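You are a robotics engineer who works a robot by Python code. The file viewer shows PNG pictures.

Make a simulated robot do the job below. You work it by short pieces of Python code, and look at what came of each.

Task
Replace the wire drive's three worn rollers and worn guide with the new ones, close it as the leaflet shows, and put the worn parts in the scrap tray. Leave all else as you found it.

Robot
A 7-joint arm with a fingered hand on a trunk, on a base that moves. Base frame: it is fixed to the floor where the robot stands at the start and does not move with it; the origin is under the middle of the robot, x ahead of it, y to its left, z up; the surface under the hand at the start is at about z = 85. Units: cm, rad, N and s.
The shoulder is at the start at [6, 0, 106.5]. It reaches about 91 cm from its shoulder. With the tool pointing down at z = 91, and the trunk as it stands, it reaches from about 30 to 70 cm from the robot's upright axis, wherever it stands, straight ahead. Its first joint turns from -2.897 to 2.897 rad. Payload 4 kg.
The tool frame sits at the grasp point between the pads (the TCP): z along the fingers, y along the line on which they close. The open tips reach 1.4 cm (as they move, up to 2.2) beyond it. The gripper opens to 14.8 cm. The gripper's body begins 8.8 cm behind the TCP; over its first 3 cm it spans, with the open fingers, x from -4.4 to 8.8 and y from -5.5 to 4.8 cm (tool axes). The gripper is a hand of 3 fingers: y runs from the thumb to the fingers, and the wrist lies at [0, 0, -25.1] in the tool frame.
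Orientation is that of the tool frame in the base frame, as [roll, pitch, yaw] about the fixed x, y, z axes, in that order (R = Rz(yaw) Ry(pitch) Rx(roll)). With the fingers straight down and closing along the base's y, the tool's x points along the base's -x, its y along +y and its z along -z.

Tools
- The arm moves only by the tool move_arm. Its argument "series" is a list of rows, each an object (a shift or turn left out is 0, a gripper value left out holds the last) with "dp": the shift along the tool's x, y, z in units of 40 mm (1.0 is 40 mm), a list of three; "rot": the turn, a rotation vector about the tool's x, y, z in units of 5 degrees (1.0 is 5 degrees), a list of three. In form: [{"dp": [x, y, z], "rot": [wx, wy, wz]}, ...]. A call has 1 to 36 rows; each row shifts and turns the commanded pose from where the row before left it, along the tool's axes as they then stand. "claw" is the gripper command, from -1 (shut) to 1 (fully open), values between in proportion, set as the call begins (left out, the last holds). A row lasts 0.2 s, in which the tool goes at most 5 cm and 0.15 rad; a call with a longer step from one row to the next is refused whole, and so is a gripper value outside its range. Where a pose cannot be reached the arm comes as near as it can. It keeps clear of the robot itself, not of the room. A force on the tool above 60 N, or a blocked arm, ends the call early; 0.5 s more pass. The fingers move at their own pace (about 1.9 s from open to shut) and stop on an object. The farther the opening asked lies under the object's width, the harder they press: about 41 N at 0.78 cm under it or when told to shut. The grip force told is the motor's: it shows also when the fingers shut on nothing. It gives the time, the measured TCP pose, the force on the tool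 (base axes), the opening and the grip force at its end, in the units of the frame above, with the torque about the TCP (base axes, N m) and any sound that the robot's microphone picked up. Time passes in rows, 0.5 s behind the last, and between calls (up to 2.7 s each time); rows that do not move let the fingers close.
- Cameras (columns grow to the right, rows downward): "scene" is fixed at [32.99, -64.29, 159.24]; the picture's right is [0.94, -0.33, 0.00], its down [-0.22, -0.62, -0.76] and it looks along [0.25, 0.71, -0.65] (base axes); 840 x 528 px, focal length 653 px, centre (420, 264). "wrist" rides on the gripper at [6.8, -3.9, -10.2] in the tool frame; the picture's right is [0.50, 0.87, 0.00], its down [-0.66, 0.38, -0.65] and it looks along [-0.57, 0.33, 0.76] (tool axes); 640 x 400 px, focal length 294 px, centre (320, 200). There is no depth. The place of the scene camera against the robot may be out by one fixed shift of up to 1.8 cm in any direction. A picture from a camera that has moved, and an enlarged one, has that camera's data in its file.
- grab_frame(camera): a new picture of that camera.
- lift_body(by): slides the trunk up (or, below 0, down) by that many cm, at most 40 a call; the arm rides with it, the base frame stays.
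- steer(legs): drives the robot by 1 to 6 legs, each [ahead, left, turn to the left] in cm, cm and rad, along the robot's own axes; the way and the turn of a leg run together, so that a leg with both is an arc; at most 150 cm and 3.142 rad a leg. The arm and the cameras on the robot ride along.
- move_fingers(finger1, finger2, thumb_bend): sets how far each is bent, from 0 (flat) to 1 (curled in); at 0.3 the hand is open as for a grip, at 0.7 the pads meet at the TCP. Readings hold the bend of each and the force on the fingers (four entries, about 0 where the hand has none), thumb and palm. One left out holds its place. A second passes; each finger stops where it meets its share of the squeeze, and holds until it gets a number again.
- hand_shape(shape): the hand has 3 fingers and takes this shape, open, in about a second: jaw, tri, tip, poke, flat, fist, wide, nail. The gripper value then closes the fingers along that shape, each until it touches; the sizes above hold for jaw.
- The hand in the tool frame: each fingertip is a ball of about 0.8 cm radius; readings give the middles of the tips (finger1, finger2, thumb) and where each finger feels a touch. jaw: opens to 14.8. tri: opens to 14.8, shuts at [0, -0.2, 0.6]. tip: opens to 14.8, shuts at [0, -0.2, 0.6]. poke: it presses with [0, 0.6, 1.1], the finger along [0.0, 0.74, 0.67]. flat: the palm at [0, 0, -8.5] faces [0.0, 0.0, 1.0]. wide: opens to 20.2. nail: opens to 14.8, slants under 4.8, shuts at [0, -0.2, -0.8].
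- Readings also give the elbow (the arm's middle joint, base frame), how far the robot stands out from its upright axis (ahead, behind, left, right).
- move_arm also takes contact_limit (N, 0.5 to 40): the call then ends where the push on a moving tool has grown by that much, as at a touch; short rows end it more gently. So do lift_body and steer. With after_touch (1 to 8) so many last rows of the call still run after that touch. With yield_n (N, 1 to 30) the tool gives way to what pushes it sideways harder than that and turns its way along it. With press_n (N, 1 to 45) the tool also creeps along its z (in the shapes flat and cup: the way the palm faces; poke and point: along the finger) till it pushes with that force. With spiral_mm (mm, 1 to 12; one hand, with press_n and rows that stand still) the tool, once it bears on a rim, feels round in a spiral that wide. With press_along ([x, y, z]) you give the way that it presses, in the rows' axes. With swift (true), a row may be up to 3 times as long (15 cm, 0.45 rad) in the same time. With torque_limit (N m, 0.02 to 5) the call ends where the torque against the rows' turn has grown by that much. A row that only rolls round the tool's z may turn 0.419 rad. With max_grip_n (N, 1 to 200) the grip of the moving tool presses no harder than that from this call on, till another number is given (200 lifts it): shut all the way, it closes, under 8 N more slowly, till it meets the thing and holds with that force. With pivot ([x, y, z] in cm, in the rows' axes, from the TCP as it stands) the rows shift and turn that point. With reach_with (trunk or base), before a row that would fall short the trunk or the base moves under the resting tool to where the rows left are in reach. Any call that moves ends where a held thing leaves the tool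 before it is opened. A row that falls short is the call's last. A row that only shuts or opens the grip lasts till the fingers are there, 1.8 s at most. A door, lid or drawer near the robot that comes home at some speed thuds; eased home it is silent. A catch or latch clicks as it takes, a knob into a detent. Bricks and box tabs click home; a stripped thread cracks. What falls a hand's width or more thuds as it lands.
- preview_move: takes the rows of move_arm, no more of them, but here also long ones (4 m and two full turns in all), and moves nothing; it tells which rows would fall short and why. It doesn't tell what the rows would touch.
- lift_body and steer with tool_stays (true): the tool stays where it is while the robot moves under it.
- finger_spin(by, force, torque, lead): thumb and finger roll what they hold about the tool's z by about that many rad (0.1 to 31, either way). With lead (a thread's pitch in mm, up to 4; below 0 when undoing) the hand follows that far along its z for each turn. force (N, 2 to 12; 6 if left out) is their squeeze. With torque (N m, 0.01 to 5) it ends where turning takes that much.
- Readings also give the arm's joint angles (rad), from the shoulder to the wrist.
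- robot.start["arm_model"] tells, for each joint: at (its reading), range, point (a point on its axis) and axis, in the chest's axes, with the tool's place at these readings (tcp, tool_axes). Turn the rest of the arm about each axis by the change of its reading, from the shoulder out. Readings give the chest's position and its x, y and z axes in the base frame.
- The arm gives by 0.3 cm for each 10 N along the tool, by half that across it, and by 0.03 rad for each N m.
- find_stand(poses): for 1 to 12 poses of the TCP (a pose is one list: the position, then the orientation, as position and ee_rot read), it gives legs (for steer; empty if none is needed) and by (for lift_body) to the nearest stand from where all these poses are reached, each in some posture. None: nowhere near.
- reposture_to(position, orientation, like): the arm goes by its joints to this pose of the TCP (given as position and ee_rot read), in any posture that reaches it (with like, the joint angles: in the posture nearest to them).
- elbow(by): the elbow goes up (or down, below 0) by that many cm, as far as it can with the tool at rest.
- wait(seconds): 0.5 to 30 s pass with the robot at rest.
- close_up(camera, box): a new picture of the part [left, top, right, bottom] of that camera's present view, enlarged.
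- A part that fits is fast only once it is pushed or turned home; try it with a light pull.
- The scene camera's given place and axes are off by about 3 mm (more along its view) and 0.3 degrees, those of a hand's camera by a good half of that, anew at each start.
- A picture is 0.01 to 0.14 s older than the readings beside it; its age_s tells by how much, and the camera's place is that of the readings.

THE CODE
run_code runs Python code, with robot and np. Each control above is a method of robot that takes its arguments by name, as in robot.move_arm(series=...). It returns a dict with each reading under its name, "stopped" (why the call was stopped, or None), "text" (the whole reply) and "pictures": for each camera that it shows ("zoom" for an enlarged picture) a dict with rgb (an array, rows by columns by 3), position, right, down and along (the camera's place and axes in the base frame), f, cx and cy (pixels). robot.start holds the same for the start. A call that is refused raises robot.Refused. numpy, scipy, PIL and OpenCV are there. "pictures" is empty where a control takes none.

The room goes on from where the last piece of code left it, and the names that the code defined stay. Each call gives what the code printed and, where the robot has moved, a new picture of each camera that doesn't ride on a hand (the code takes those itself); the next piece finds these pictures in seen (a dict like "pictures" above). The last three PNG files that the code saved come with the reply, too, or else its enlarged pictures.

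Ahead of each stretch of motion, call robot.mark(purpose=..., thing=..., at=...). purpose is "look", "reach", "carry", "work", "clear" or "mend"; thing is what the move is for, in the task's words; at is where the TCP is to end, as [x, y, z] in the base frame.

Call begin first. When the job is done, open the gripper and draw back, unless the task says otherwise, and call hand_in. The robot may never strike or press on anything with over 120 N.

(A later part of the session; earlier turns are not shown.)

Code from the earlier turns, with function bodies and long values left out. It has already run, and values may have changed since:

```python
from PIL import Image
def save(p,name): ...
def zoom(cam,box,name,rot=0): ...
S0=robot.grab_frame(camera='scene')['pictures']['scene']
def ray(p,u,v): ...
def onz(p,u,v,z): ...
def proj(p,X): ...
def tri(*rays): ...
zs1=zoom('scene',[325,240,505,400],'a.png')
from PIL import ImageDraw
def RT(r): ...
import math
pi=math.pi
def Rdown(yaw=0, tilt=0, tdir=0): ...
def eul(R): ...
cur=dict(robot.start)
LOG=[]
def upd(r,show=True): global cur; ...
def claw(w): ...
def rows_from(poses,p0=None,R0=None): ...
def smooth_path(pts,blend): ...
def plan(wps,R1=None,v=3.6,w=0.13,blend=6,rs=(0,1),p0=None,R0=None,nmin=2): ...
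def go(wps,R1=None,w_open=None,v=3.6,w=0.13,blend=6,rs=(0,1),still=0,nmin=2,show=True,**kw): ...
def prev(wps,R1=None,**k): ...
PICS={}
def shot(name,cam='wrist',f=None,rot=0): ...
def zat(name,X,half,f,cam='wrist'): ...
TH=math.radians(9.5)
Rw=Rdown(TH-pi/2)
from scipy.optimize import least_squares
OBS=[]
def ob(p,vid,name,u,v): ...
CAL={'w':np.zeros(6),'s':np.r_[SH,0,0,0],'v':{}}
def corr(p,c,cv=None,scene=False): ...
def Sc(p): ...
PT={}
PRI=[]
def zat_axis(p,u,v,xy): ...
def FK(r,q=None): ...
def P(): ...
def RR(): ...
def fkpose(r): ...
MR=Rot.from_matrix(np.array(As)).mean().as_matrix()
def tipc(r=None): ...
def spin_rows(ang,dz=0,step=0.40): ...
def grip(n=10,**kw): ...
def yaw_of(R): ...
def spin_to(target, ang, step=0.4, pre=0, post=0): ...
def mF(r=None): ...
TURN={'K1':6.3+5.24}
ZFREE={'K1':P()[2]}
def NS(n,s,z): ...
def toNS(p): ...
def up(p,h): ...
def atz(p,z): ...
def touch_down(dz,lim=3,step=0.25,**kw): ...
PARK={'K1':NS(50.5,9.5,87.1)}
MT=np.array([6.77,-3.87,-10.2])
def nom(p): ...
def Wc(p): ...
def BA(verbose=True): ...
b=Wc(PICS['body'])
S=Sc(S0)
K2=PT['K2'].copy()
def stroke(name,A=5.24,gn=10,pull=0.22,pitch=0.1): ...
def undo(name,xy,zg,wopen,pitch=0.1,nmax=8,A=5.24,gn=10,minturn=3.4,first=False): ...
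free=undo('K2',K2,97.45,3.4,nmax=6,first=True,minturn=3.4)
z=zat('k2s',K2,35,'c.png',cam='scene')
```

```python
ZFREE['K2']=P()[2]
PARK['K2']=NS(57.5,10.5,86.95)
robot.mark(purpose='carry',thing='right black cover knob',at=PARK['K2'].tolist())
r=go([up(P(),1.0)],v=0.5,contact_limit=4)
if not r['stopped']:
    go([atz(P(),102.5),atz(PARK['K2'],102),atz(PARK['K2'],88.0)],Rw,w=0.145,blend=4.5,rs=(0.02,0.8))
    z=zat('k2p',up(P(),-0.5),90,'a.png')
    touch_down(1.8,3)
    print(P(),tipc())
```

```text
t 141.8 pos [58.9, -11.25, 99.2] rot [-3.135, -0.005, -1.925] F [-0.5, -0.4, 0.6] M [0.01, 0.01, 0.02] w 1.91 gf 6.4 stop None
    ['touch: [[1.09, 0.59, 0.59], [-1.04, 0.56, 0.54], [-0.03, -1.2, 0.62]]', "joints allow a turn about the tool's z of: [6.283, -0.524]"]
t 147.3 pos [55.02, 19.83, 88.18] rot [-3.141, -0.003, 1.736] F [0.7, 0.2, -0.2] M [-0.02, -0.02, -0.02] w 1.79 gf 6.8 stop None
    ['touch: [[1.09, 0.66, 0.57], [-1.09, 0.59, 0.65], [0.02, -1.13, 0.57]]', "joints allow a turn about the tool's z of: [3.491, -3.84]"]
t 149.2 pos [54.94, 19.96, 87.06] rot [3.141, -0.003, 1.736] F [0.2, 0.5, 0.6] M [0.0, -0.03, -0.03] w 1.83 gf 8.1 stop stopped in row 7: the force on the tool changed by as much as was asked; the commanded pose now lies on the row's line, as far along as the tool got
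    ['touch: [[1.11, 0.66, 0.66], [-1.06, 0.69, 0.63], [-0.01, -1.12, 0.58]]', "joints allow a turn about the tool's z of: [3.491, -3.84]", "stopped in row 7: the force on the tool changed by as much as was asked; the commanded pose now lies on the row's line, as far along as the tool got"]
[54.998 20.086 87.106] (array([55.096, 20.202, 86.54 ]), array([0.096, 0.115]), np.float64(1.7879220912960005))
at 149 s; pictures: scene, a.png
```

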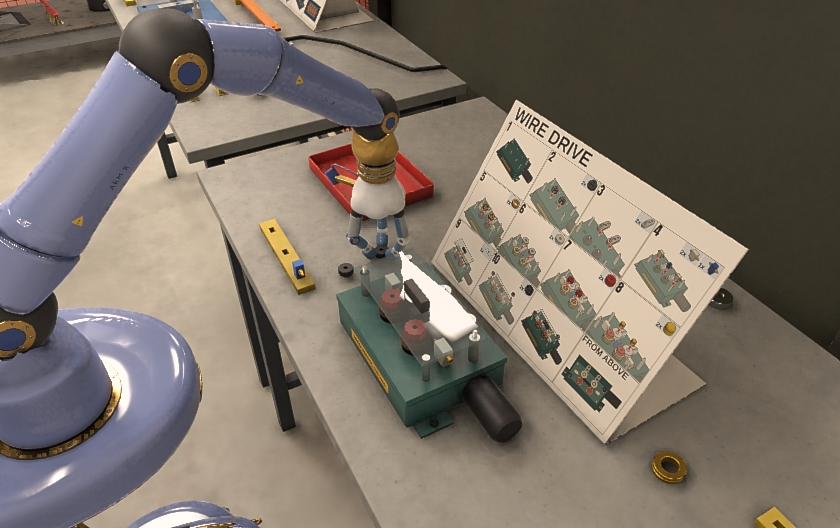

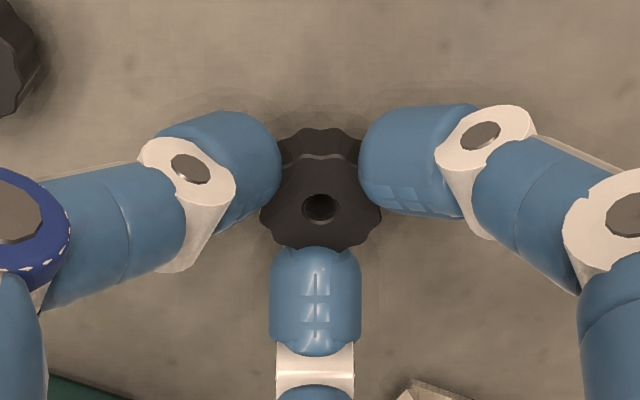

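```python
ZT=85.35
w1=Wc(PICS['w1']);w2=Wc(PICS['w2'])
for uv in ((180,363),(295,382),(150,75),(157,0),(135,140)): print('w1',uv,toNS(onz(w1,*uv,ZT)))
for uv in ((639,0),(639,132),(595,146),(400,213),(20,232)): print('w2',uv,toNS(onz(w2,*uv,ZT)))
Image.fromarray(PICS['w1']['rgb'][300:400,150:400].astype(np.uint8)).resize((1000,400),Image.BICUBIC).rotate(180).save('a.png')
C=NS(52.65,-11.5,0)
h=zat_axis(Sc(zs1),426,167.5,C);print(h,toNS(h))
for uv in ((384,135),(408,127),(468,200),(443,208)): print(toNS(onz(Sc(zs1),*uv,h[2])))
S=Sc(S0)
for k,uv in {'leafBL':(432,264),'leafBR':(605,443),'leaf foot back':(706,383),'ring1':(669,470),'grey':(722,301),'yelR':(774,512),'table edge1':(380,527),'table edge2':(222,225),'front left':(197,173),'table far corner':(485,97),'table back':(839,352),'tray1':(357,221),'tray2':(434,193),'foot':(420,438),'motor':(507,440),'rack':(300,293),'rack2':(315,289),'rack3':(260,226)}.items():
    print(k,toNS(onz(S,*uv,ZT)))
print('leg',toNS(onz(S,288,430,0)))
```

```text
w1 (180, 363) [ 54.336 -78.15   85.35 ]
w1 (295, 382) [ 84.069 -75.707  85.35 ]
w1 (150, 75) [ 36.672 -10.901  85.35 ]
w1 (157, 0) [36.185 -4.669 85.35 ]
w1 (135, 140) [ 36.427 -18.688  85.35 ]
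w2 (639, 0) [ 48.967 -42.897  85.35 ]
w2 (639, 132) [ 36.294 -44.051  85.35 ]
w2 (595, 146) [ 36.587 -40.51   85.35 ]
w2 (400, 213) [ 37.436 -20.818  85.35 ]
w2 (20, 232) [58.297 22.34  85.35 ]
[53.873 -2.668 97.638] [ 52.693 -11.523  97.638]
[52.098 -8.945 97.638]
[53.211 -8.987 97.638]
[ 53.269 -14.018  97.638]
[ 52.161 -13.938  97.638]
leafBL [64.335  4.569 85.35 ]
leafBR [ 66.575 -37.019  85.35 ]
leaf foot back [ 85.626 -36.255  85.35 ]
ring1 [ 70.984 -43.895  85.35 ]
grey [100.644 -25.585  85.35 ]
yelR [ 77.829 -53.996  85.35 ]
table edge1 [ 36.    -33.229  85.35 ]
table edge2 [35.952 32.508 85.35 ]
front left [36.33 52.04 85.35]
table far corner [105.965  52.122  85.35 ]
table back [107.319 -41.535  85.35 ]
tray1 [58.152 21.756 85.35 ]
tray2 [75.086 22.785 85.35 ]
foot [ 45.899 -24.849  85.35 ]
motor [ 55.686 -30.548  85.35 ]
rack [42.006  8.588 85.35 ]
rack2 [44.495  8.308 85.35 ]
rack3 [41.963 28.881 85.35 ]
leg [41.877 46.378  0.   ]
at 149 s; pictures: a.png
```

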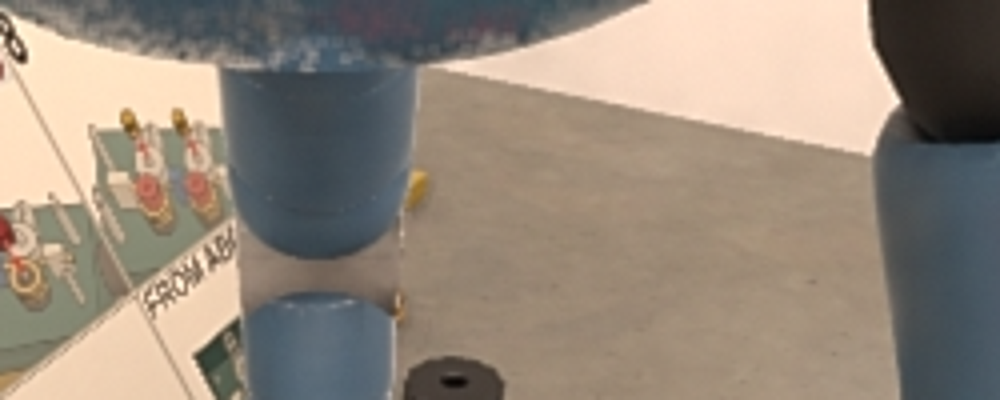

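```python
PARK['K2']=atz(tipc()[0],P()[2])
robot.mark(purpose='clear',thing='right black cover knob',at=up(P(),6).tolist())
upd(robot.move_arm(series=[{},{}],claw=claw(4.0)))
HG=NS(53.05,-11.5,97.4)
robot.mark(purpose='reach',thing='cover handle',at=HG.tolist())
go([atz(P(),102.5),atz(HG,103),atz(HG,100.5)],Rw,blend=5)
p=shot('w4',f='a.png');z=zat('h1',NS(52.7,-11.5,97.6),60,'b.png')
z=zat('st1',atz(PT['K1'],96.5),40,'c.png');print(P())
```

```text
t 150.8 pos [55.0, 19.95, 87.1] rot [-3.141, -0.003, 1.736] F [-0.1, -0.1, 0.1] M [0.01, 0.02, -0.01] w 3.86 gf 0.1 stop None
    ['mean force: [0.2, 0.38, 0.6]', "joints allow a turn about the tool's z of: [3.491, -3.84]"]
t 153.8 pos [54.1, -2.62, 100.44] rot [-3.141, -0.005, 1.736] F [-0.1, 0.4, 0.3] M [0.0, 0.04, 0.01] w 3.86 gf 0.1 stop None
    ["joints allow a turn about the tool's z of: [4.014, -3.491]"]
[ 54.199  -2.543 100.431]
at 154 s; pictures: scene, a.png, b.png, c.png
```

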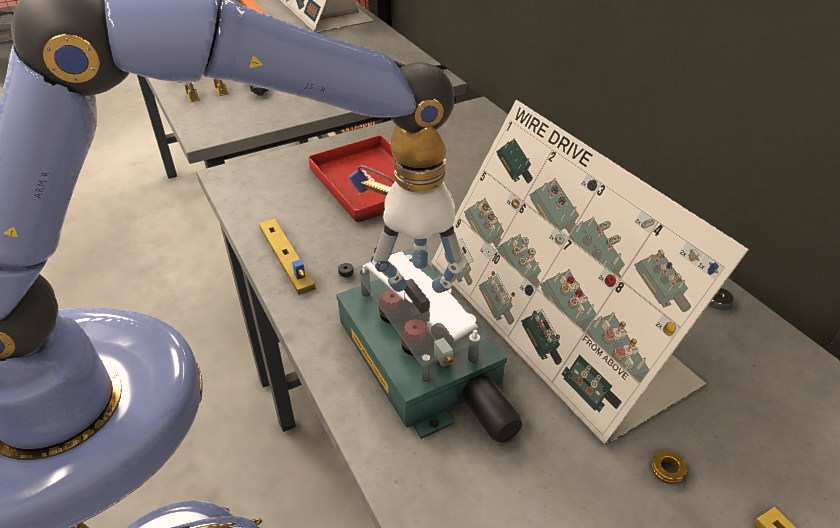

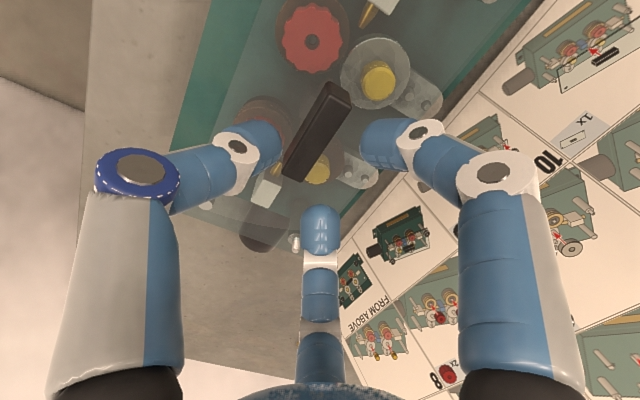

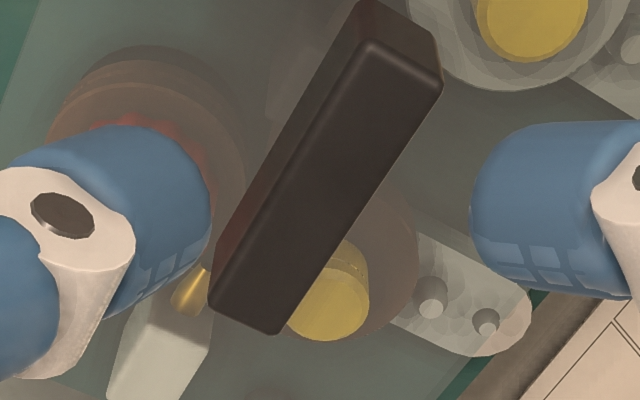

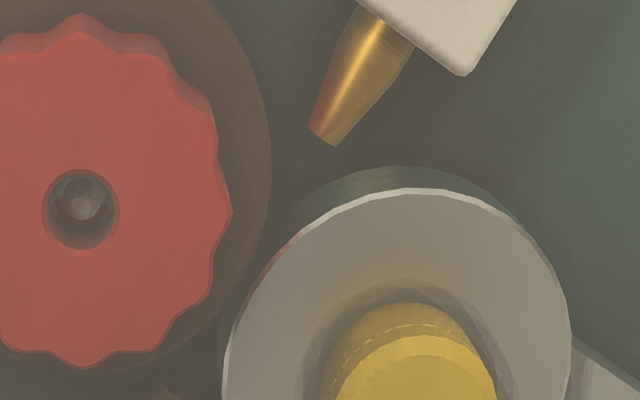

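```python
h=Wc(PICS['h1'])
for uv in ((366,38),(444,82),(277,338),(206,305)): print(toNS(onz(h,*uv,97.64)))
ob(PICS['st1'],4,'R1',80,210)
z=zat('st2',atz(PT['K2'],96.5),34,'c.png')
go([HG],Rw,v=1.2,contact_limit=6)
grip(16)
print(cur['fingertips'],cur.get('touch'),toNS(P()))
COVER={'p':P(),'R':RR(),'tips':np.array(cur['fingertips'])}
zat('cov_home',NS(52.7,-11.5,97.6),100,'a.png');shot('cov_home_full')
robot.mark(purpose='carry',thing='cover',at=NS(51.5,37.5,87.4).tolist())
r=go([up(P(),1.6)],v=0.4,contact_limit=6,still=2)
print(cur['fingertips'],toNS(P()))
zat('covs',NS(52.7,-11.5,96),70,'b.png',cam='scene')
```

```text
[52.01 -8.74 97.64]
[53.26  -8.722 97.64 ]
[ 53.341 -13.811  97.64 ]
[ 52.022 -13.791  97.64 ]
t 155.4 pos [54.31, -2.7, 97.42] rot [-3.138, 0.004, 1.737] F [-0.2, 0.5, 0.7] M [-0.04, 0.0, -0.01] w 3.86 gf 0.0 stop None
    ["joints allow a turn about the tool's z of: [4.014, -3.491]"]
t 156.7 pos [54.31, -2.69, 97.45] rot [-3.138, 0.004, 1.737] F [-0.7, -0.5, -0.5] M [-0.01, -0.01, 0.02] w 1.68 gf 16.0 stop None
    ['mean force: [0.07, -0.08, 0.03]', 'touch: [[1.1, 0.17, 0.72], [-1.53, 0.17, 0.55], [0.03, -1.15, 0.57]]', "joints allow a turn about the tool's z of: [4.014, -3.491]"]
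   centre [54.031 -2.867 96.833] [-0.277 -0.27 ] 1.69 ff [2.5, 1.0, 0.1, 0.0, 3.1, 0.0]
[[1.01, 0.82, 0.69], [-1.51, 0.88, 0.6], [0.07, -1.92, 0.6]] [[1.1, 0.17, 0.72], [-1.53, 0.17, 0.55], [0.03, -1.15, 0.57]] [ 53.088 -11.466  97.461]
t 158.8 pos [54.23, -2.62, 99.09] rot [-3.138, 0.004, 1.737] F [0.3, 0.0, -1.2] M [0.02, 0.0, 0.0] w 1.6 gf 16.1 stop None
    ['mean force: [0.11, -0.27, -1.1]', 'touch: [[0.55, 0.07, 0.48], [-0.54, 0.01, 0.46], [-0.05, -1.38, 0.54]]', "joints allow a turn about the tool's z of: [4.014, -3.491]"]
[[0.49, 0.6, 0.45], [-0.79, 0.68, 0.31], [0.01, -1.86, 0.56]] [ 53.12  -11.503  99.071]
at 159 s; pictures: scene, c.png, a.png, b.png
```

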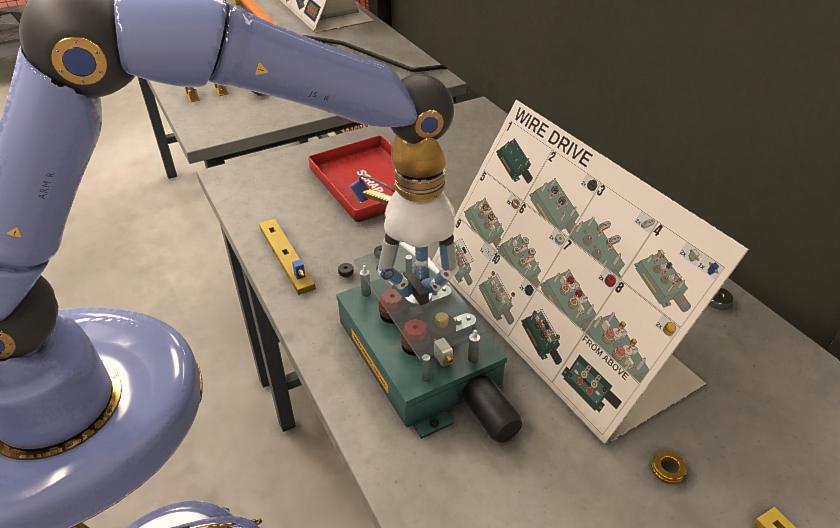

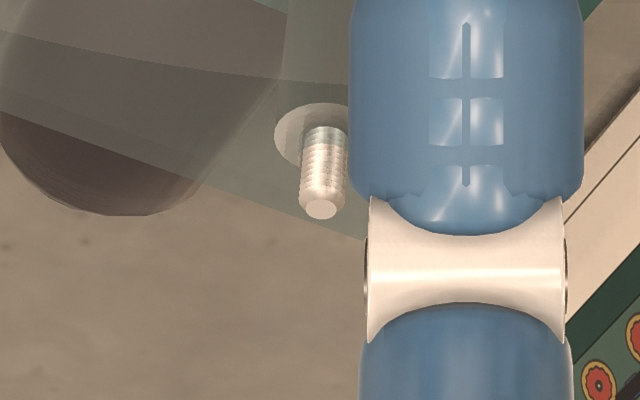

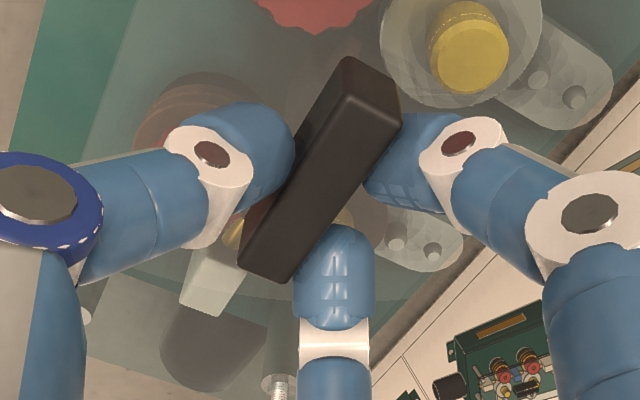

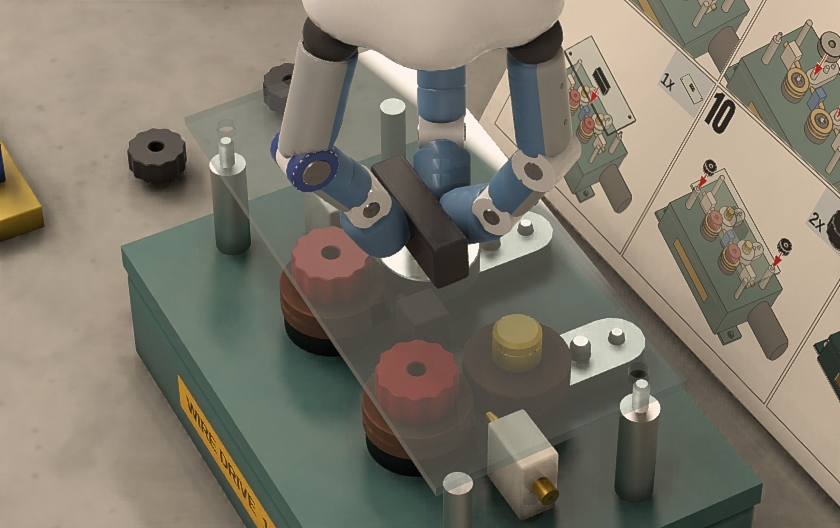

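```python
PARK['cover']=NS(52.0,37.0,87.5)
robot.mark(purpose='carry',thing='cover',at=PARK['cover'].tolist())
go([atz(P(),101.5),atz(NS(52.3,15,0),101.5),atz(PARK['cover'],96),atz(PARK['cover'],89.3)],Rw,v=2.8,blend=5)
print(cur['fingertips'],toNS(P()))
p=shot('w5',f='a.png')
zat('covs2',NS(52,37,87),60,'b.png',cam='scene')
```

```text
t 163.7 pos [45.35, 45.1, 89.16] rot [3.141, 0.0, 1.737] F [0.0, -0.2, -1.0] M [0.01, -0.02, 0.03] w 1.54 gf 15.4 stop None
    ['touch: [[0.47, 0.09, 0.49], [-0.62, 0.11, 0.47], [0.02, -1.36, 0.67]]', "joints allow a turn about the tool's z of: [2.618, -4.189]"]
[[0.49, 0.6, 0.45], [-0.79, 0.5, 0.44], [0.03, -1.88, 0.58]] [52.234 37.071 89.202]
at 164 s; pictures: scene, a.png, b.png
```

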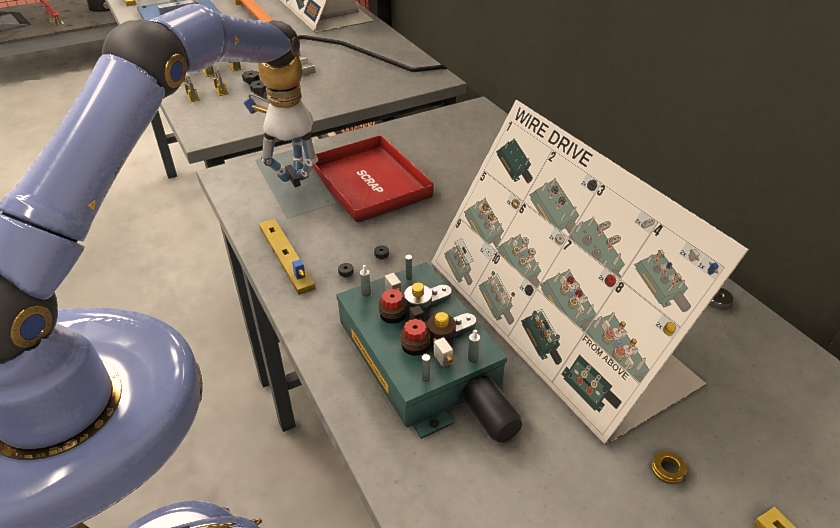

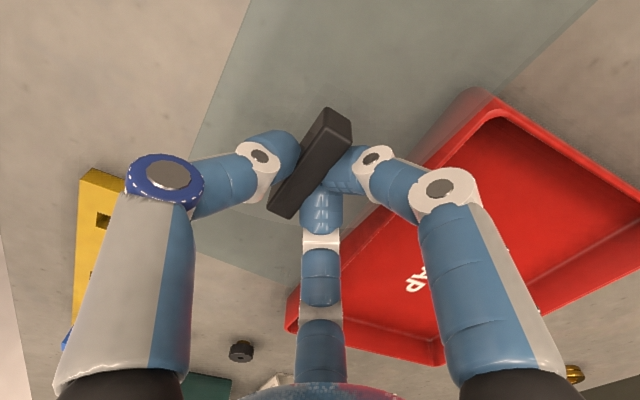

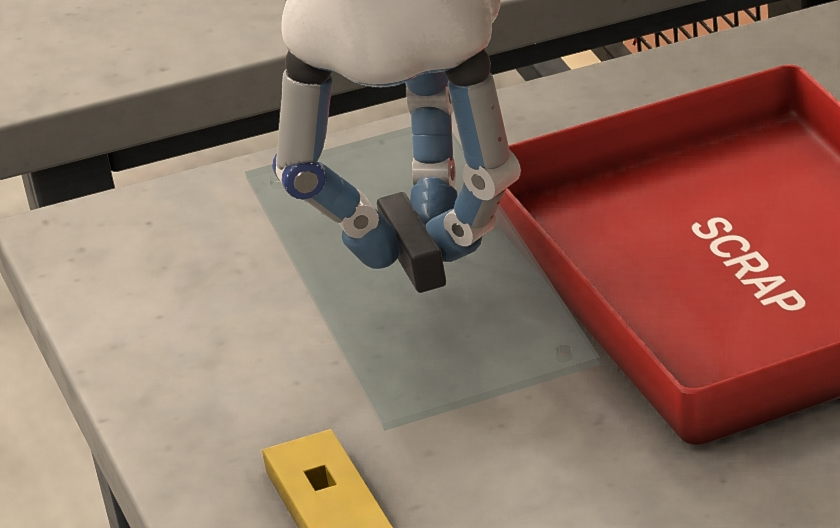

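```python
c=Sc(PICS['covs2']);w=Wc(PICS['w5'])
print('cover',toNS(tri(ray(c,598,357),ray(w,292,288))[0]),[toNS(onz(c,*uv,87.45)) for uv in ((246,171),(385,424),(598,357))])
X,e=tri(ray(c,681,388),ray(w,291,296));print('tray near',toNS(X),e)
X,e=tri(ray(c,793,67),ray(w,640,205));
print([toNS(onz(c,*uv,87.9)) for uv in ((681,388),(793,67),(510,190),(512,147))],[toNS(onz(w,*uv,87.9)) for uv in ((490,100),(445,365),(288,328))])
robot.mark(purpose='carry',thing='cover',at=NS(51.0,37.0,87.5).tolist())
go([NS(51.0,37.0,88.3)],v=0.8,contact_limit=4)
touch_down(1.6,4)
print(toNS(P()),cur['fingertips'])
zat('covs3',NS(52,37,87),60,'b.png',cam='scene');z=zat('cov_park',up(P(),0.2),100,'a.png')
```

```text
cover [56.089 26.419 87.386] [array([47.532, 47.813, 87.45 ]), array([46.454, 26.154, 87.45 ]), array([56.031, 26.317, 87.45 ])]
tray near [57.985 23.437 86.43 ] [0.661, 0.661]
[array([57.976, 22.015, 87.9  ]), array([73.667, 43.494, 87.9  ]), array([57.445, 39.723, 87.9  ]), array([58.919, 43.157, 87.9  ])] [array([56.613, 43.26 , 87.9  ]), array([75.522, 22.373, 87.9  ]), array([58.183, 21.594, 87.9  ])]
t 164.7 pos [44.17, 44.79, 88.48] rot [3.139, 0.0, 1.737] F [0.0, -1.1, -0.4] M [-0.01, -0.04, 0.0] w 1.54 gf 15.6 stop None
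    ['touch: [[0.55, 0.12, 0.59], [-0.72, -0.04, 0.47], [0.0, -1.44, 0.58]]', "joints allow a turn about the tool's z of: [2.618, -4.189]"]
t 166.7 pos [44.13, 44.83, 87.22] rot [-3.14, 0.0, 1.737] F [-0.5, 0.5, 1.4] M [0.0, 0.01, 0.0] w 1.55 gf 15.8 stop stopped in row 7: the force on the tool changed by as much as was asked; the commanded pose now lies on the row's line, as far along as the tool got
    ['touch: [[0.54, 0.12, 0.52], [-0.67, 0.1, 0.55], [0.0, -1.35, 0.6]]', "joints allow a turn about the tool's z of: [2.618, -4.189]", "stopped in row 7: the force on the tool changed by as much as was asked; the commanded pose now lies on the row's line, as far along as the tool got"]
[51.004 37.002 87.222] [[0.49, 0.6, 0.45], [-0.79, 0.5, 0.44], [0.02, -1.81, 0.58]]
at 167 s; pictures: scene, b.png, a.png
```

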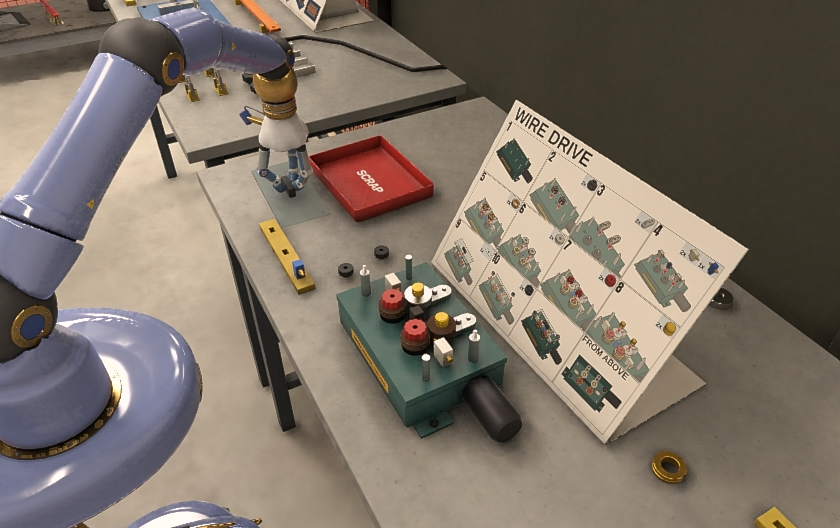

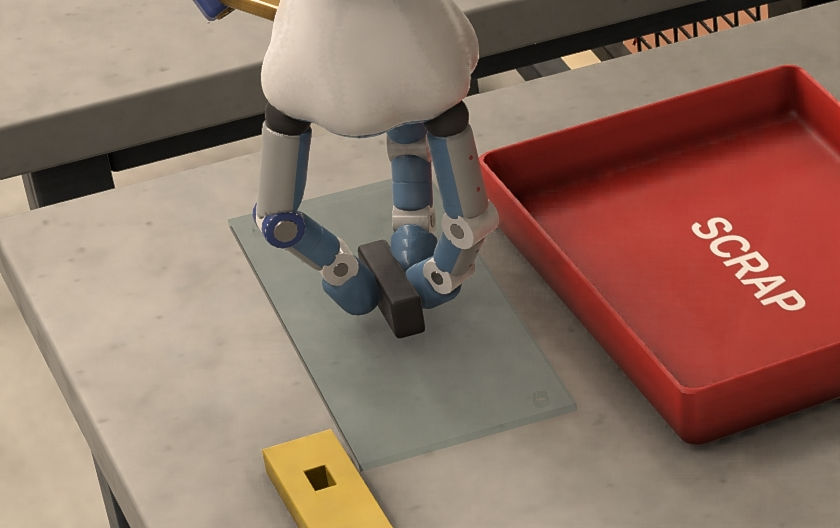

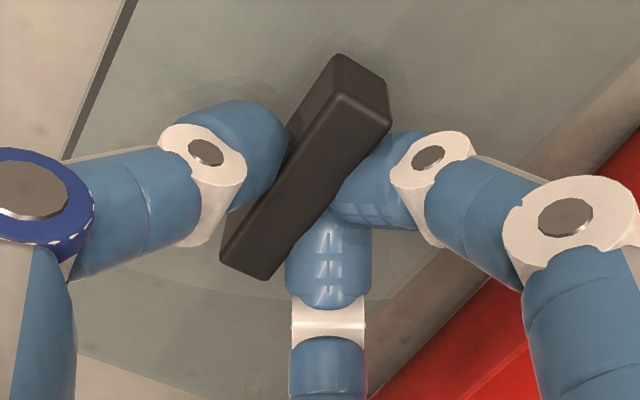

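```python
PARK['cover']=P()
zat('open_s',NS(53,-11.5,93),50,'a.png',cam='scene')
robot.mark(purpose='clear',thing='cover',at=up(P(),6).tolist())
upd(robot.move_arm(series=[{},{},{}],claw=claw(4.2)))
R1=PT['R1'].copy();R2=PT['R2'].copy()
robot.mark(purpose='reach',thing='left red roller knob',at=[R1[0],R1[1],95.0])
go([atz(P(),95),NS(51.5,10,103),atz(R1,103),atz(R1,100.5)],Rdown(TH-pi/2-2.62),w=0.145,blend=5,rs=(0.1,0.97))
p=shot('w6',f='b.png');z=zat('open_w',NS(52.6,-10,93),95,'c.png');print(P())
```

```text
t 168.4 pos [44.13, 44.85, 87.18] rot [3.141, 0.0, 1.737] F [-0.4, 0.1, 0.3] M [0.02, 0.04, -0.01] w 4.27 gf 0.1 stop None
    ['mean force: [0.11, 0.26, 0.25]', "joints allow a turn about the tool's z of: [2.618, -4.189]"]
t 173.7 pos [51.05, 0.34, 100.5] rot [-3.134, 0.001, -0.889] F [-0.4, 1.0, -0.8] M [-0.02, 0.01, 0.0] w 4.3 gf 0.0 stop None
    ["joints allow a turn about the tool's z of: [1.396, -6.283]"]
[ 51.005   0.364 100.423]
at 174 s; pictures: scene, a.png, b.png, c.png
```

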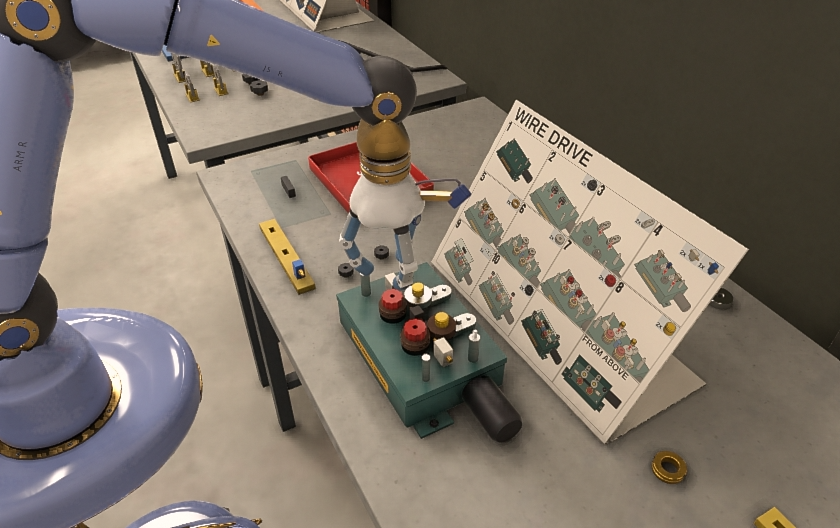

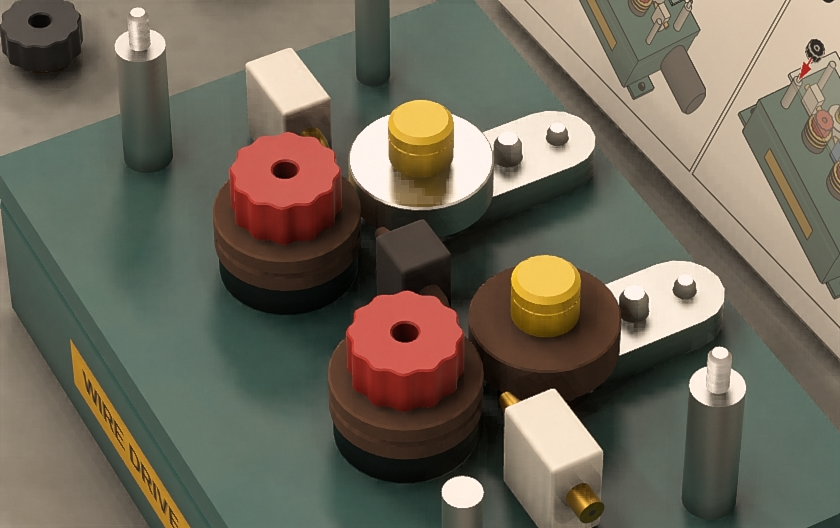

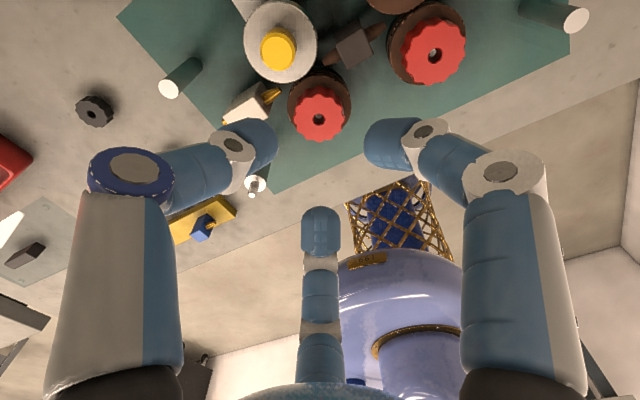

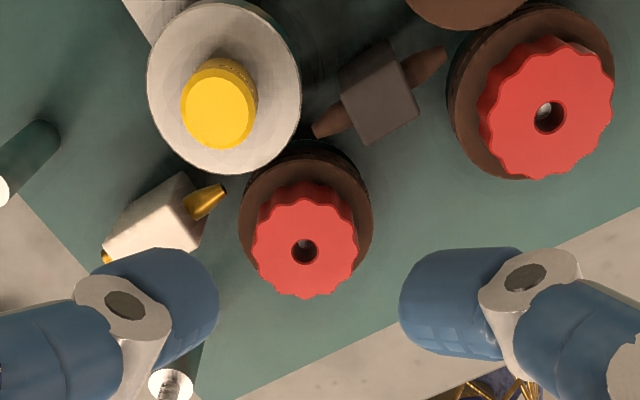

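```python
z=zat('ow1',NS(52.6,-8.1,93.5),48,'a.png')
z=zat('ow2',NS(52.0,-13.5,93.5),48,'b.png')
z=robot.close_up(camera='wrist',box=[280,160,520,400])['pictures']['zoom'];z['tcp']=P();z['R']=RR();PICS['body2']=z
Image.fromarray(z['rgb'].astype(np.uint8)).save('c.png')
```

```text
at 174 s; pictures: a.png, b.png, c.png
```

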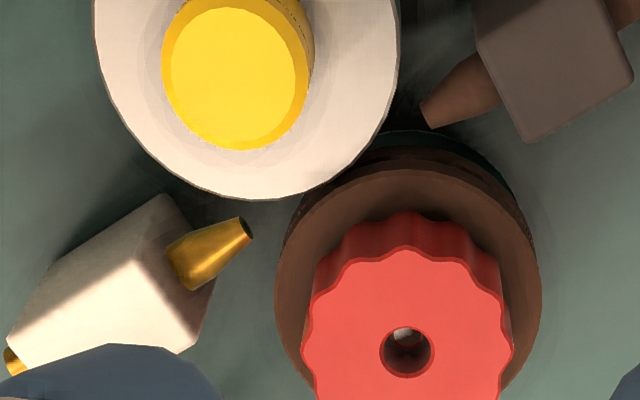

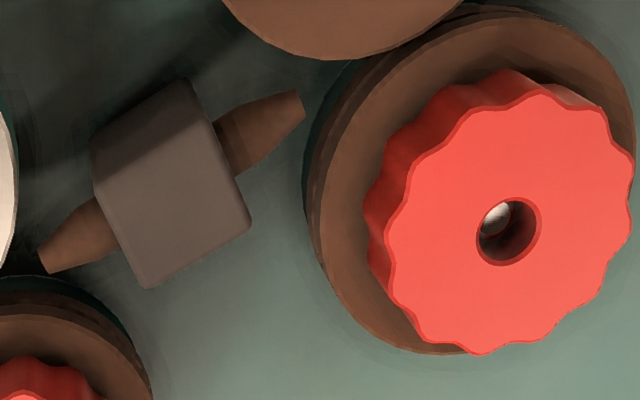

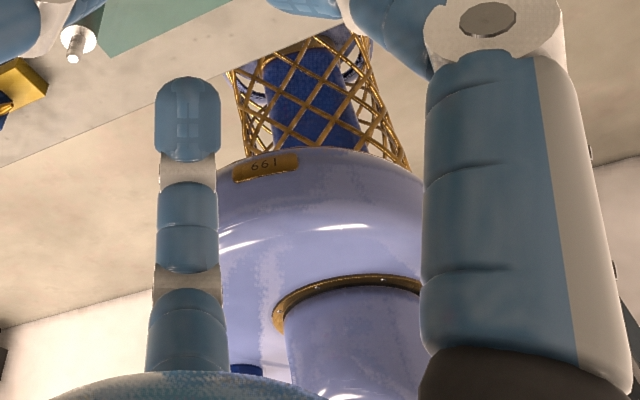

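```python
os_=PICS['open_s']
ob(PICS['ow1'],6,'R1',406.5,352.5);ob(PICS['ow2'],6,'R2',509,231);ob(os_,'S','R1',285,169);ob(os_,'S','R2',404,331)
ob(PICS['ow1'],6,'C1',233,73);ob(os_,'S','C1',420.5,120)
ob(os_,'S','C2',545.5,276)
ob(os_,'S','P_near',462.5,492)
ob(os_,'S','ST2',720,353);ob(PICS['st2'],4,'ST2',321,209)
ob(os_,'S','ST1',138,13);ob(PICS['body2'],6,'ST1',73,58);ob(PICS['k1ps'],'S','ST1',596,265)
BA()
s=Sc(os_);w1_=Wc(PICS['ow1']);w2_=Wc(PICS['ow2'])
def circ(p,uvs,z):
    X=np.array([onz(p,u,v,z)[:2] for u,v in uvs]);A=np.c_[2*X,np.ones(len(X))];sol=np.linalg.lstsq(A,(X**2).sum(1),rcond=None)[0]
    r=math.sqrt(sol[2]+sol[0]**2+sol[1]**2);return np.r_[sol[:2],z],r,np.abs(np.linalg.norm(X-sol[:2],axis=1)-r).max()
for z in (93.0,93.2,93.4,93.6):
    print(z)
    for nm,p,uvs in (('D1w',w1_,[(275,300),(300,222),(350,181),(410,168),(480,188),(530,245),(542,300),(520,370)]),
                 ('P1w',w1_,[(95,25),(110,100),(160,165),(250,198),(330,176),(385,115),(398,40)]),
                 ('P1s',s,[(350,163),(372,124),(493,162),(470,198),(420,209),(372,196)]),
                 ('P2s',s,[(469,318),(495,280),(620,322),(600,360),(545,373),(490,356)]),
                 ('D1s',s,[(214,210),(230,245),(287,260),(340,244),(361,208)])):
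        c,r,e=circ(p,uvs,z);print('  ',nm,toNS(c),round(r,2),round(e,2))
print('guide top')
for a,b in (((377,239),(145,291)),((424,220),(89,168)),((450,253),(196,92)),((404,273),(255,227))):
    X,e=tri(ray(s,*a),ray(w2_,*b));print(toNS(X),e)
print('outer guide',[toNS(tri(ray(s,*a),ray(w1_,*b))[0]) for a,b in (((330,95),(134,259)),((285,112),(198,344)))])
print('cap2',toNS(onz(s,545.5,276,PT['C1'][2])),np.linalg.norm(onz(s,511,283,94.5)-onz(s,581,283,94.5)))
b=Wc(PICS['body2'])
for k,uv in {'dome low':(330,146),'logo':(265,166),'latR1':(409,168),'latR2':(362,33),'colL':(277,145),'colR':(360,148),'latL':(247,155),'latL2':(228,75),'col top':(247,366)}.items():
    o,d=ray(b,*uv);print(k,'az %.1f'%math.degrees(math.atan2(d[1],d[0])),[ (o+d*(x-o[0])/d[0]).round(1).tolist() for x in (24,15,6,0,-10)])
```

```text
w [-0.079  0.084  0.023] [-0.394  2.542 -1.883] [0.046 0.105 0.117] s [ 0.293  0.944 -1.202] [-1.139 -1.812 -1.73 ] cost 9.249433888517512 maxres 0.790802993346303
C1 [55.257  1.049 94.868] [0.032 0.037 0.181] [54.672 -8.085 94.868]
C2 [ 22.301 -90.792 188.061] [0.498 0.378 0.354] [  7.01  -93.228 188.061]
K1 [48.742  5.795 97.45 ] [0.035 0.036 0.168] [49.03 -2.33 97.45]
K2 [ 58.826 -11.055  97.417] [0.04  0.04  0.165] [ 56.194 -20.613  97.417]
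P_near [ 51.774 -12.251  95.455] [0.037 0.04  0.166] [ 49.042 -20.628  95.455]
R1 [51.203  0.393 94.89 ] [0.024 0.025 0.167] [50.566 -8.063 94.89 ]
R2 [52.316 -6.275 94.884] [0.028 0.032 0.166] [ 50.563 -14.824  94.884]
ST1 [48.749  5.825 96.63 ] [0.039 0.069 0.177] [49.042 -2.301 96.63 ]
ST2 [ 58.867 -11.051  96.606] [0.046 0.051 0.166] [ 56.235 -20.615  96.606]
cornerL [44.53   7.077 91.209] [0.082 0.126 0.236] [45.087 -0.369 91.209]
93.0
   D1w [50.402 -7.997 93.   ] 2.01 0.01
   P1w [54.57  -7.963 93.   ] 2.0 0.03
   P1s [54.909 -7.734 93.   ] 1.98 0.04
   P2s [ 54.851 -14.626  93.   ] 1.96 0.05
   D1s [50.779 -7.686 93.   ] 2.0 0.04
93.2
   D1w [50.477 -8.042 93.2  ] 1.99 0.01
   P1w [54.598 -8.009 93.2  ] 1.97 0.03
   P1s [54.809 -7.919 93.2  ] 1.97 0.03
   P2s [ 54.751 -14.79   93.2  ] 1.95 0.05
   D1s [50.692 -7.872 93.2  ] 1.99 0.04
93.4
   D1w [50.552 -8.087 93.4  ] 1.97 0.01
   P1w [54.626 -8.054 93.4  ] 1.95 0.03
   P1s [54.709 -8.105 93.4  ] 1.97 0.03
   P2s [ 54.651 -14.954  93.4  ] 1.95 0.05
   D1s [50.604 -8.057 93.4  ] 1.99 0.04
93.6
   D1w [50.627 -8.132 93.6  ] 1.95 0.01
   P1w [54.654 -8.1   93.6  ] 1.93 0.03
   P1s [54.609 -8.29  93.6  ] 1.96 0.03
   P2s [ 54.551 -15.118  93.6  ] 1.94 0.05
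   D1s [50.517 -8.243 93.6  ] 1.98 0.04
guide top
[ 51.903 -10.699  93.957] [0.051, 0.051]
[ 53.443 -10.68   93.871] [0.057, 0.057]
[ 53.48  -12.146  93.893] [0.104, 0.104]
[ 51.905 -12.237  94.038] [0.033, 0.033]
outer guide [array([53.326, -5.346, 94.167]), array([51.903, -5.383, 94.2  ])]
cap2 [ 54.694 -14.826  94.868] 1.8106139823636882
dome low az 179.6 [[24.0, -2.2, 83.8], [15.0, -2.1, 76.8], [6.0, -2.1, 69.7], [0.0, -2.0, 65.0], [-10.0, -2.0, 57.2]]
logo az 170.2 [[24.0, 3.5, 84.4], [15.0, 5.1, 77.5], [6.0, 6.6, 70.6], [0.0, 7.6, 66.0], [-10.0, 9.4, 58.3]]
latR1 az -171.7 [[24.0, -7.4, 87.5], [15.0, -8.7, 81.4], [6.0, -10.0, 75.4], [0.0, -10.9, 71.3], [-10.0, -12.3, 64.5]]
latR2 az -170.3 [[24.0, -8.2, 70.9], [15.0, -9.8, 60.4], [6.0, -11.3, 50.0], [0.0, -12.3, 43.0], [-10.0, -14.0, 31.4]]
colL az 172.4 [[24.0, 2.2, 82.4], [15.0, 3.4, 75.0], [6.0, 4.6, 67.6], [0.0, 5.4, 62.7], [-10.0, 6.7, 54.4]]
colR az -176.6 [[24.0, -4.5, 84.7], [15.0, -5.0, 77.9], [6.0, -5.5, 71.1], [0.0, -5.9, 66.5], [-10.0, -6.5, 58.9]]
latL az 167.8 [[24.0, 5.0, 82.8], [15.0, 6.9, 75.4], [6.0, 8.8, 68.1], [0.0, 10.1, 63.2], [-10.0, 12.3, 55.1]]
latL2 az 166.1 [[24.0, 6.0, 71.6], [15.0, 8.3, 61.4], [6.0, 10.5, 51.1], [0.0, 12.0, 44.3], [-10.0, 14.4, 32.9]]
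col top az 165.4 [[24.0, 6.5, 99.5], [15.0, 8.9, 96.5], [6.0, 11.2, 93.6], [0.0, 12.8, 91.6], [-10.0, 15.4, 88.4]]
at 174 s; pictures: none, as the robot has not moved
```

```python
OBS[:]=[o for o in OBS if o[2]!='C2'];PT.pop('C2',None)
FD={0:np.array([math.cos(pi/6),0.5,0]),1:np.array([-math.cos(pi/6),0.5,0]),2:np.array([0,-1.,0])}
r3=LOG[3];p3,Rr3=fkpose(r3)
s=Sc(PICS['k1s']);w=Wc(PICS['k1c'])
def loc(X,i,r):
    p,R=fkpose(r);t=R.T@(X-p)-np.array(r['fingertips'][i]);e=FD[i];l=np.array([-e[1],e[0],0]);return np.array([t@e,t@l,-t[2]])
def onplane(pic,u,v,i,r,lam):
    o,d=ray(pic,u,v);a=loc(o,i,r);b=loc(o+d,i,r);t=(lam-a[1])/(b[1]-a[1]);return a+t*(b-a)
for lam in (0.9,1.0,1.1,1.2):
    print(lam,'thumb DIP s',onplane(s,278,275,2,r3,-lam),'w',onplane(w,130,121,2,r3,lam),'f2 DIP s',onplane(s,571,305,1,r3,lam),'f1 DIP w',onplane(w,571,84,0,r3,-lam))
    print('    thumb PIP s',onplane(s,166,198,2,r3,-lam),'f2',onplane(s,620,198,1,r3,lam))
Image.fromarray(PICS['k1s']['rgb'][100:420,80:780].astype(np.uint8)).resize((1400,640),Image.BICUBIC).save('a.png')
Image.fromarray(PICS['k1c']['rgb'].astype(np.uint8)).resize((1280,800),Image.BICUBIC).save('b.png')
zat('fing',up(P(),1.5),40,'c.png',cam='scene');FING=dict(cur)
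```

```text
0.9 thumb DIP s [ 1.1   -0.9    2.355] w [0.987 0.9   2.257] f2 DIP s [1.516 0.9   1.895] f1 DIP w [ 1.712 -0.9    1.842]
    thumb PIP s [ 3.049 -0.9    5.039] f2 [2.71  0.9   4.982]
1.0 thumb DIP s [ 1.138 -1.     2.448] w [0.997 1.    2.407] f2 DIP s [1.585 1.    2.003] f1 DIP w [ 1.712 -1.     1.997]
    thumb PIP s [ 3.084 -1.     5.128] f2 [2.777 1.    5.085]
1.1 thumb DIP s [ 1.175 -1.1    2.541] w [1.008 1.1   2.557] f2 DIP s [1.655 1.1   2.111] f1 DIP w [ 1.711 -1.1    2.153]
    thumb PIP s [ 3.118 -1.1    5.216] f2 [2.845 1.1   5.187]
1.2 thumb DIP s [ 1.213 -1.2    2.633] w [1.018 1.2   2.706] f2 DIP s [1.725 1.2   2.219] f1 DIP w [ 1.711 -1.2    2.309]
    thumb PIP s [ 3.153 -1.2    5.305] f2 [2.913 1.2   5.29 ]
at 174 s; pictures: a.png, b.png, c.png
```

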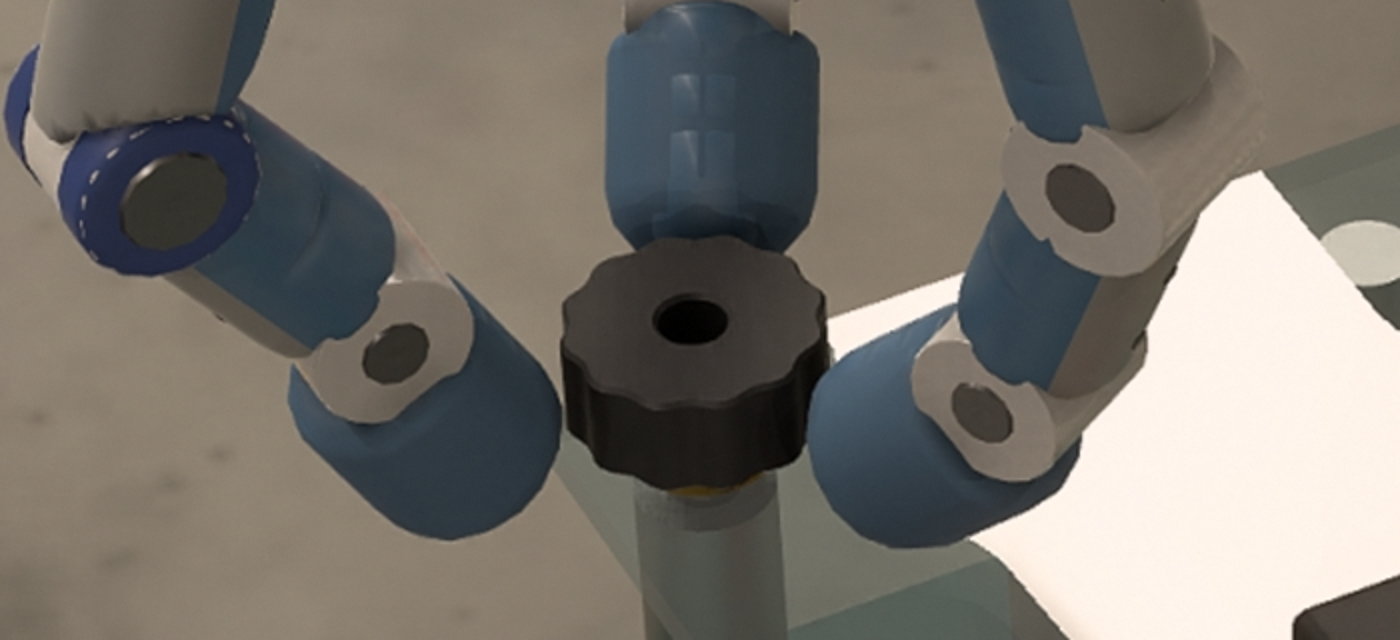

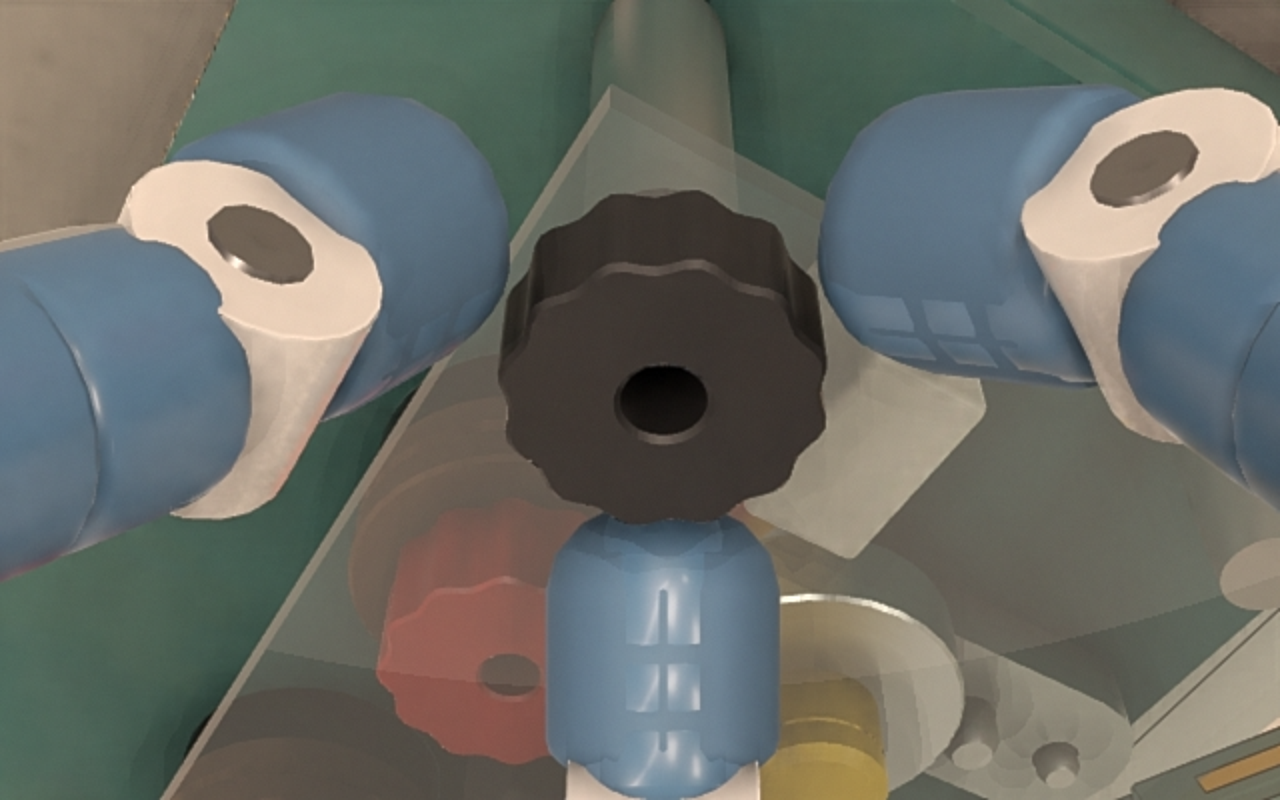

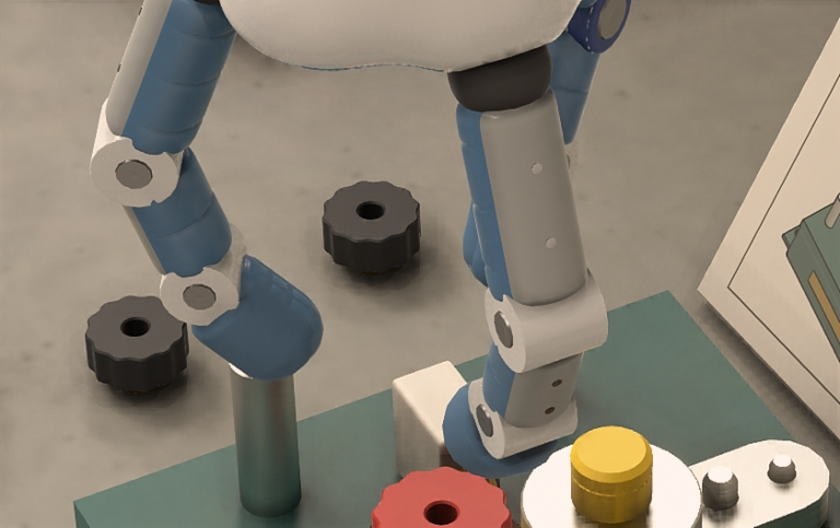

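```python
def overlay(pic,cam,r,f,sph,scale=1):
    im=Image.fromarray(pic['rgb'].astype(np.uint8));im=im.resize((im.width*scale,im.height*scale),Image.BICUBIC);d=ImageDraw.Draw(im)
    for X,rad,col in sph:
        o=cam['position'];a=(X-o)/np.linalg.norm(X-o);e1=np.cross(a,[0,0,1.]);e1/=np.linalg.norm(e1);e2=np.cross(a,e1)
        pts=[tuple(proj(cam,X+rad*(e1*math.cos(t)+e2*math.sin(t)))*scale) for t in np.linspace(0,2*pi,40)];d.line(pts,fill=col)
    im.save(f)
def fsph(r):
    p,R=fkpose(r);out=[]
    for i,t in enumerate(r['fingertips']):
        t=np.array(t);out.append((p+R@t,0.8,'red'))
        dip=(1.1,2.4) if i==2 else (1.65,2.0)
        for k in (0.12,0.6):
            out.append((p+R@(t+FD[i]*dip[0]*k+np.array([0,0,-dip[1]*k])),1.0,'yellow'))
    return out
overlay(PICS['fing'],Sc(PICS['fing']),FING,'a.png',fsph(FING))
overlay(PICS['k1c'],Wc(PICS['k1c']),r3,'b.png',fsph(r3),2)
overlay(PICS['k1s'],Sc(PICS['k1s']),r3,'c.png',fsph(r3))
```

```text
at 174 s; pictures: a.png, b.png, c.png
```

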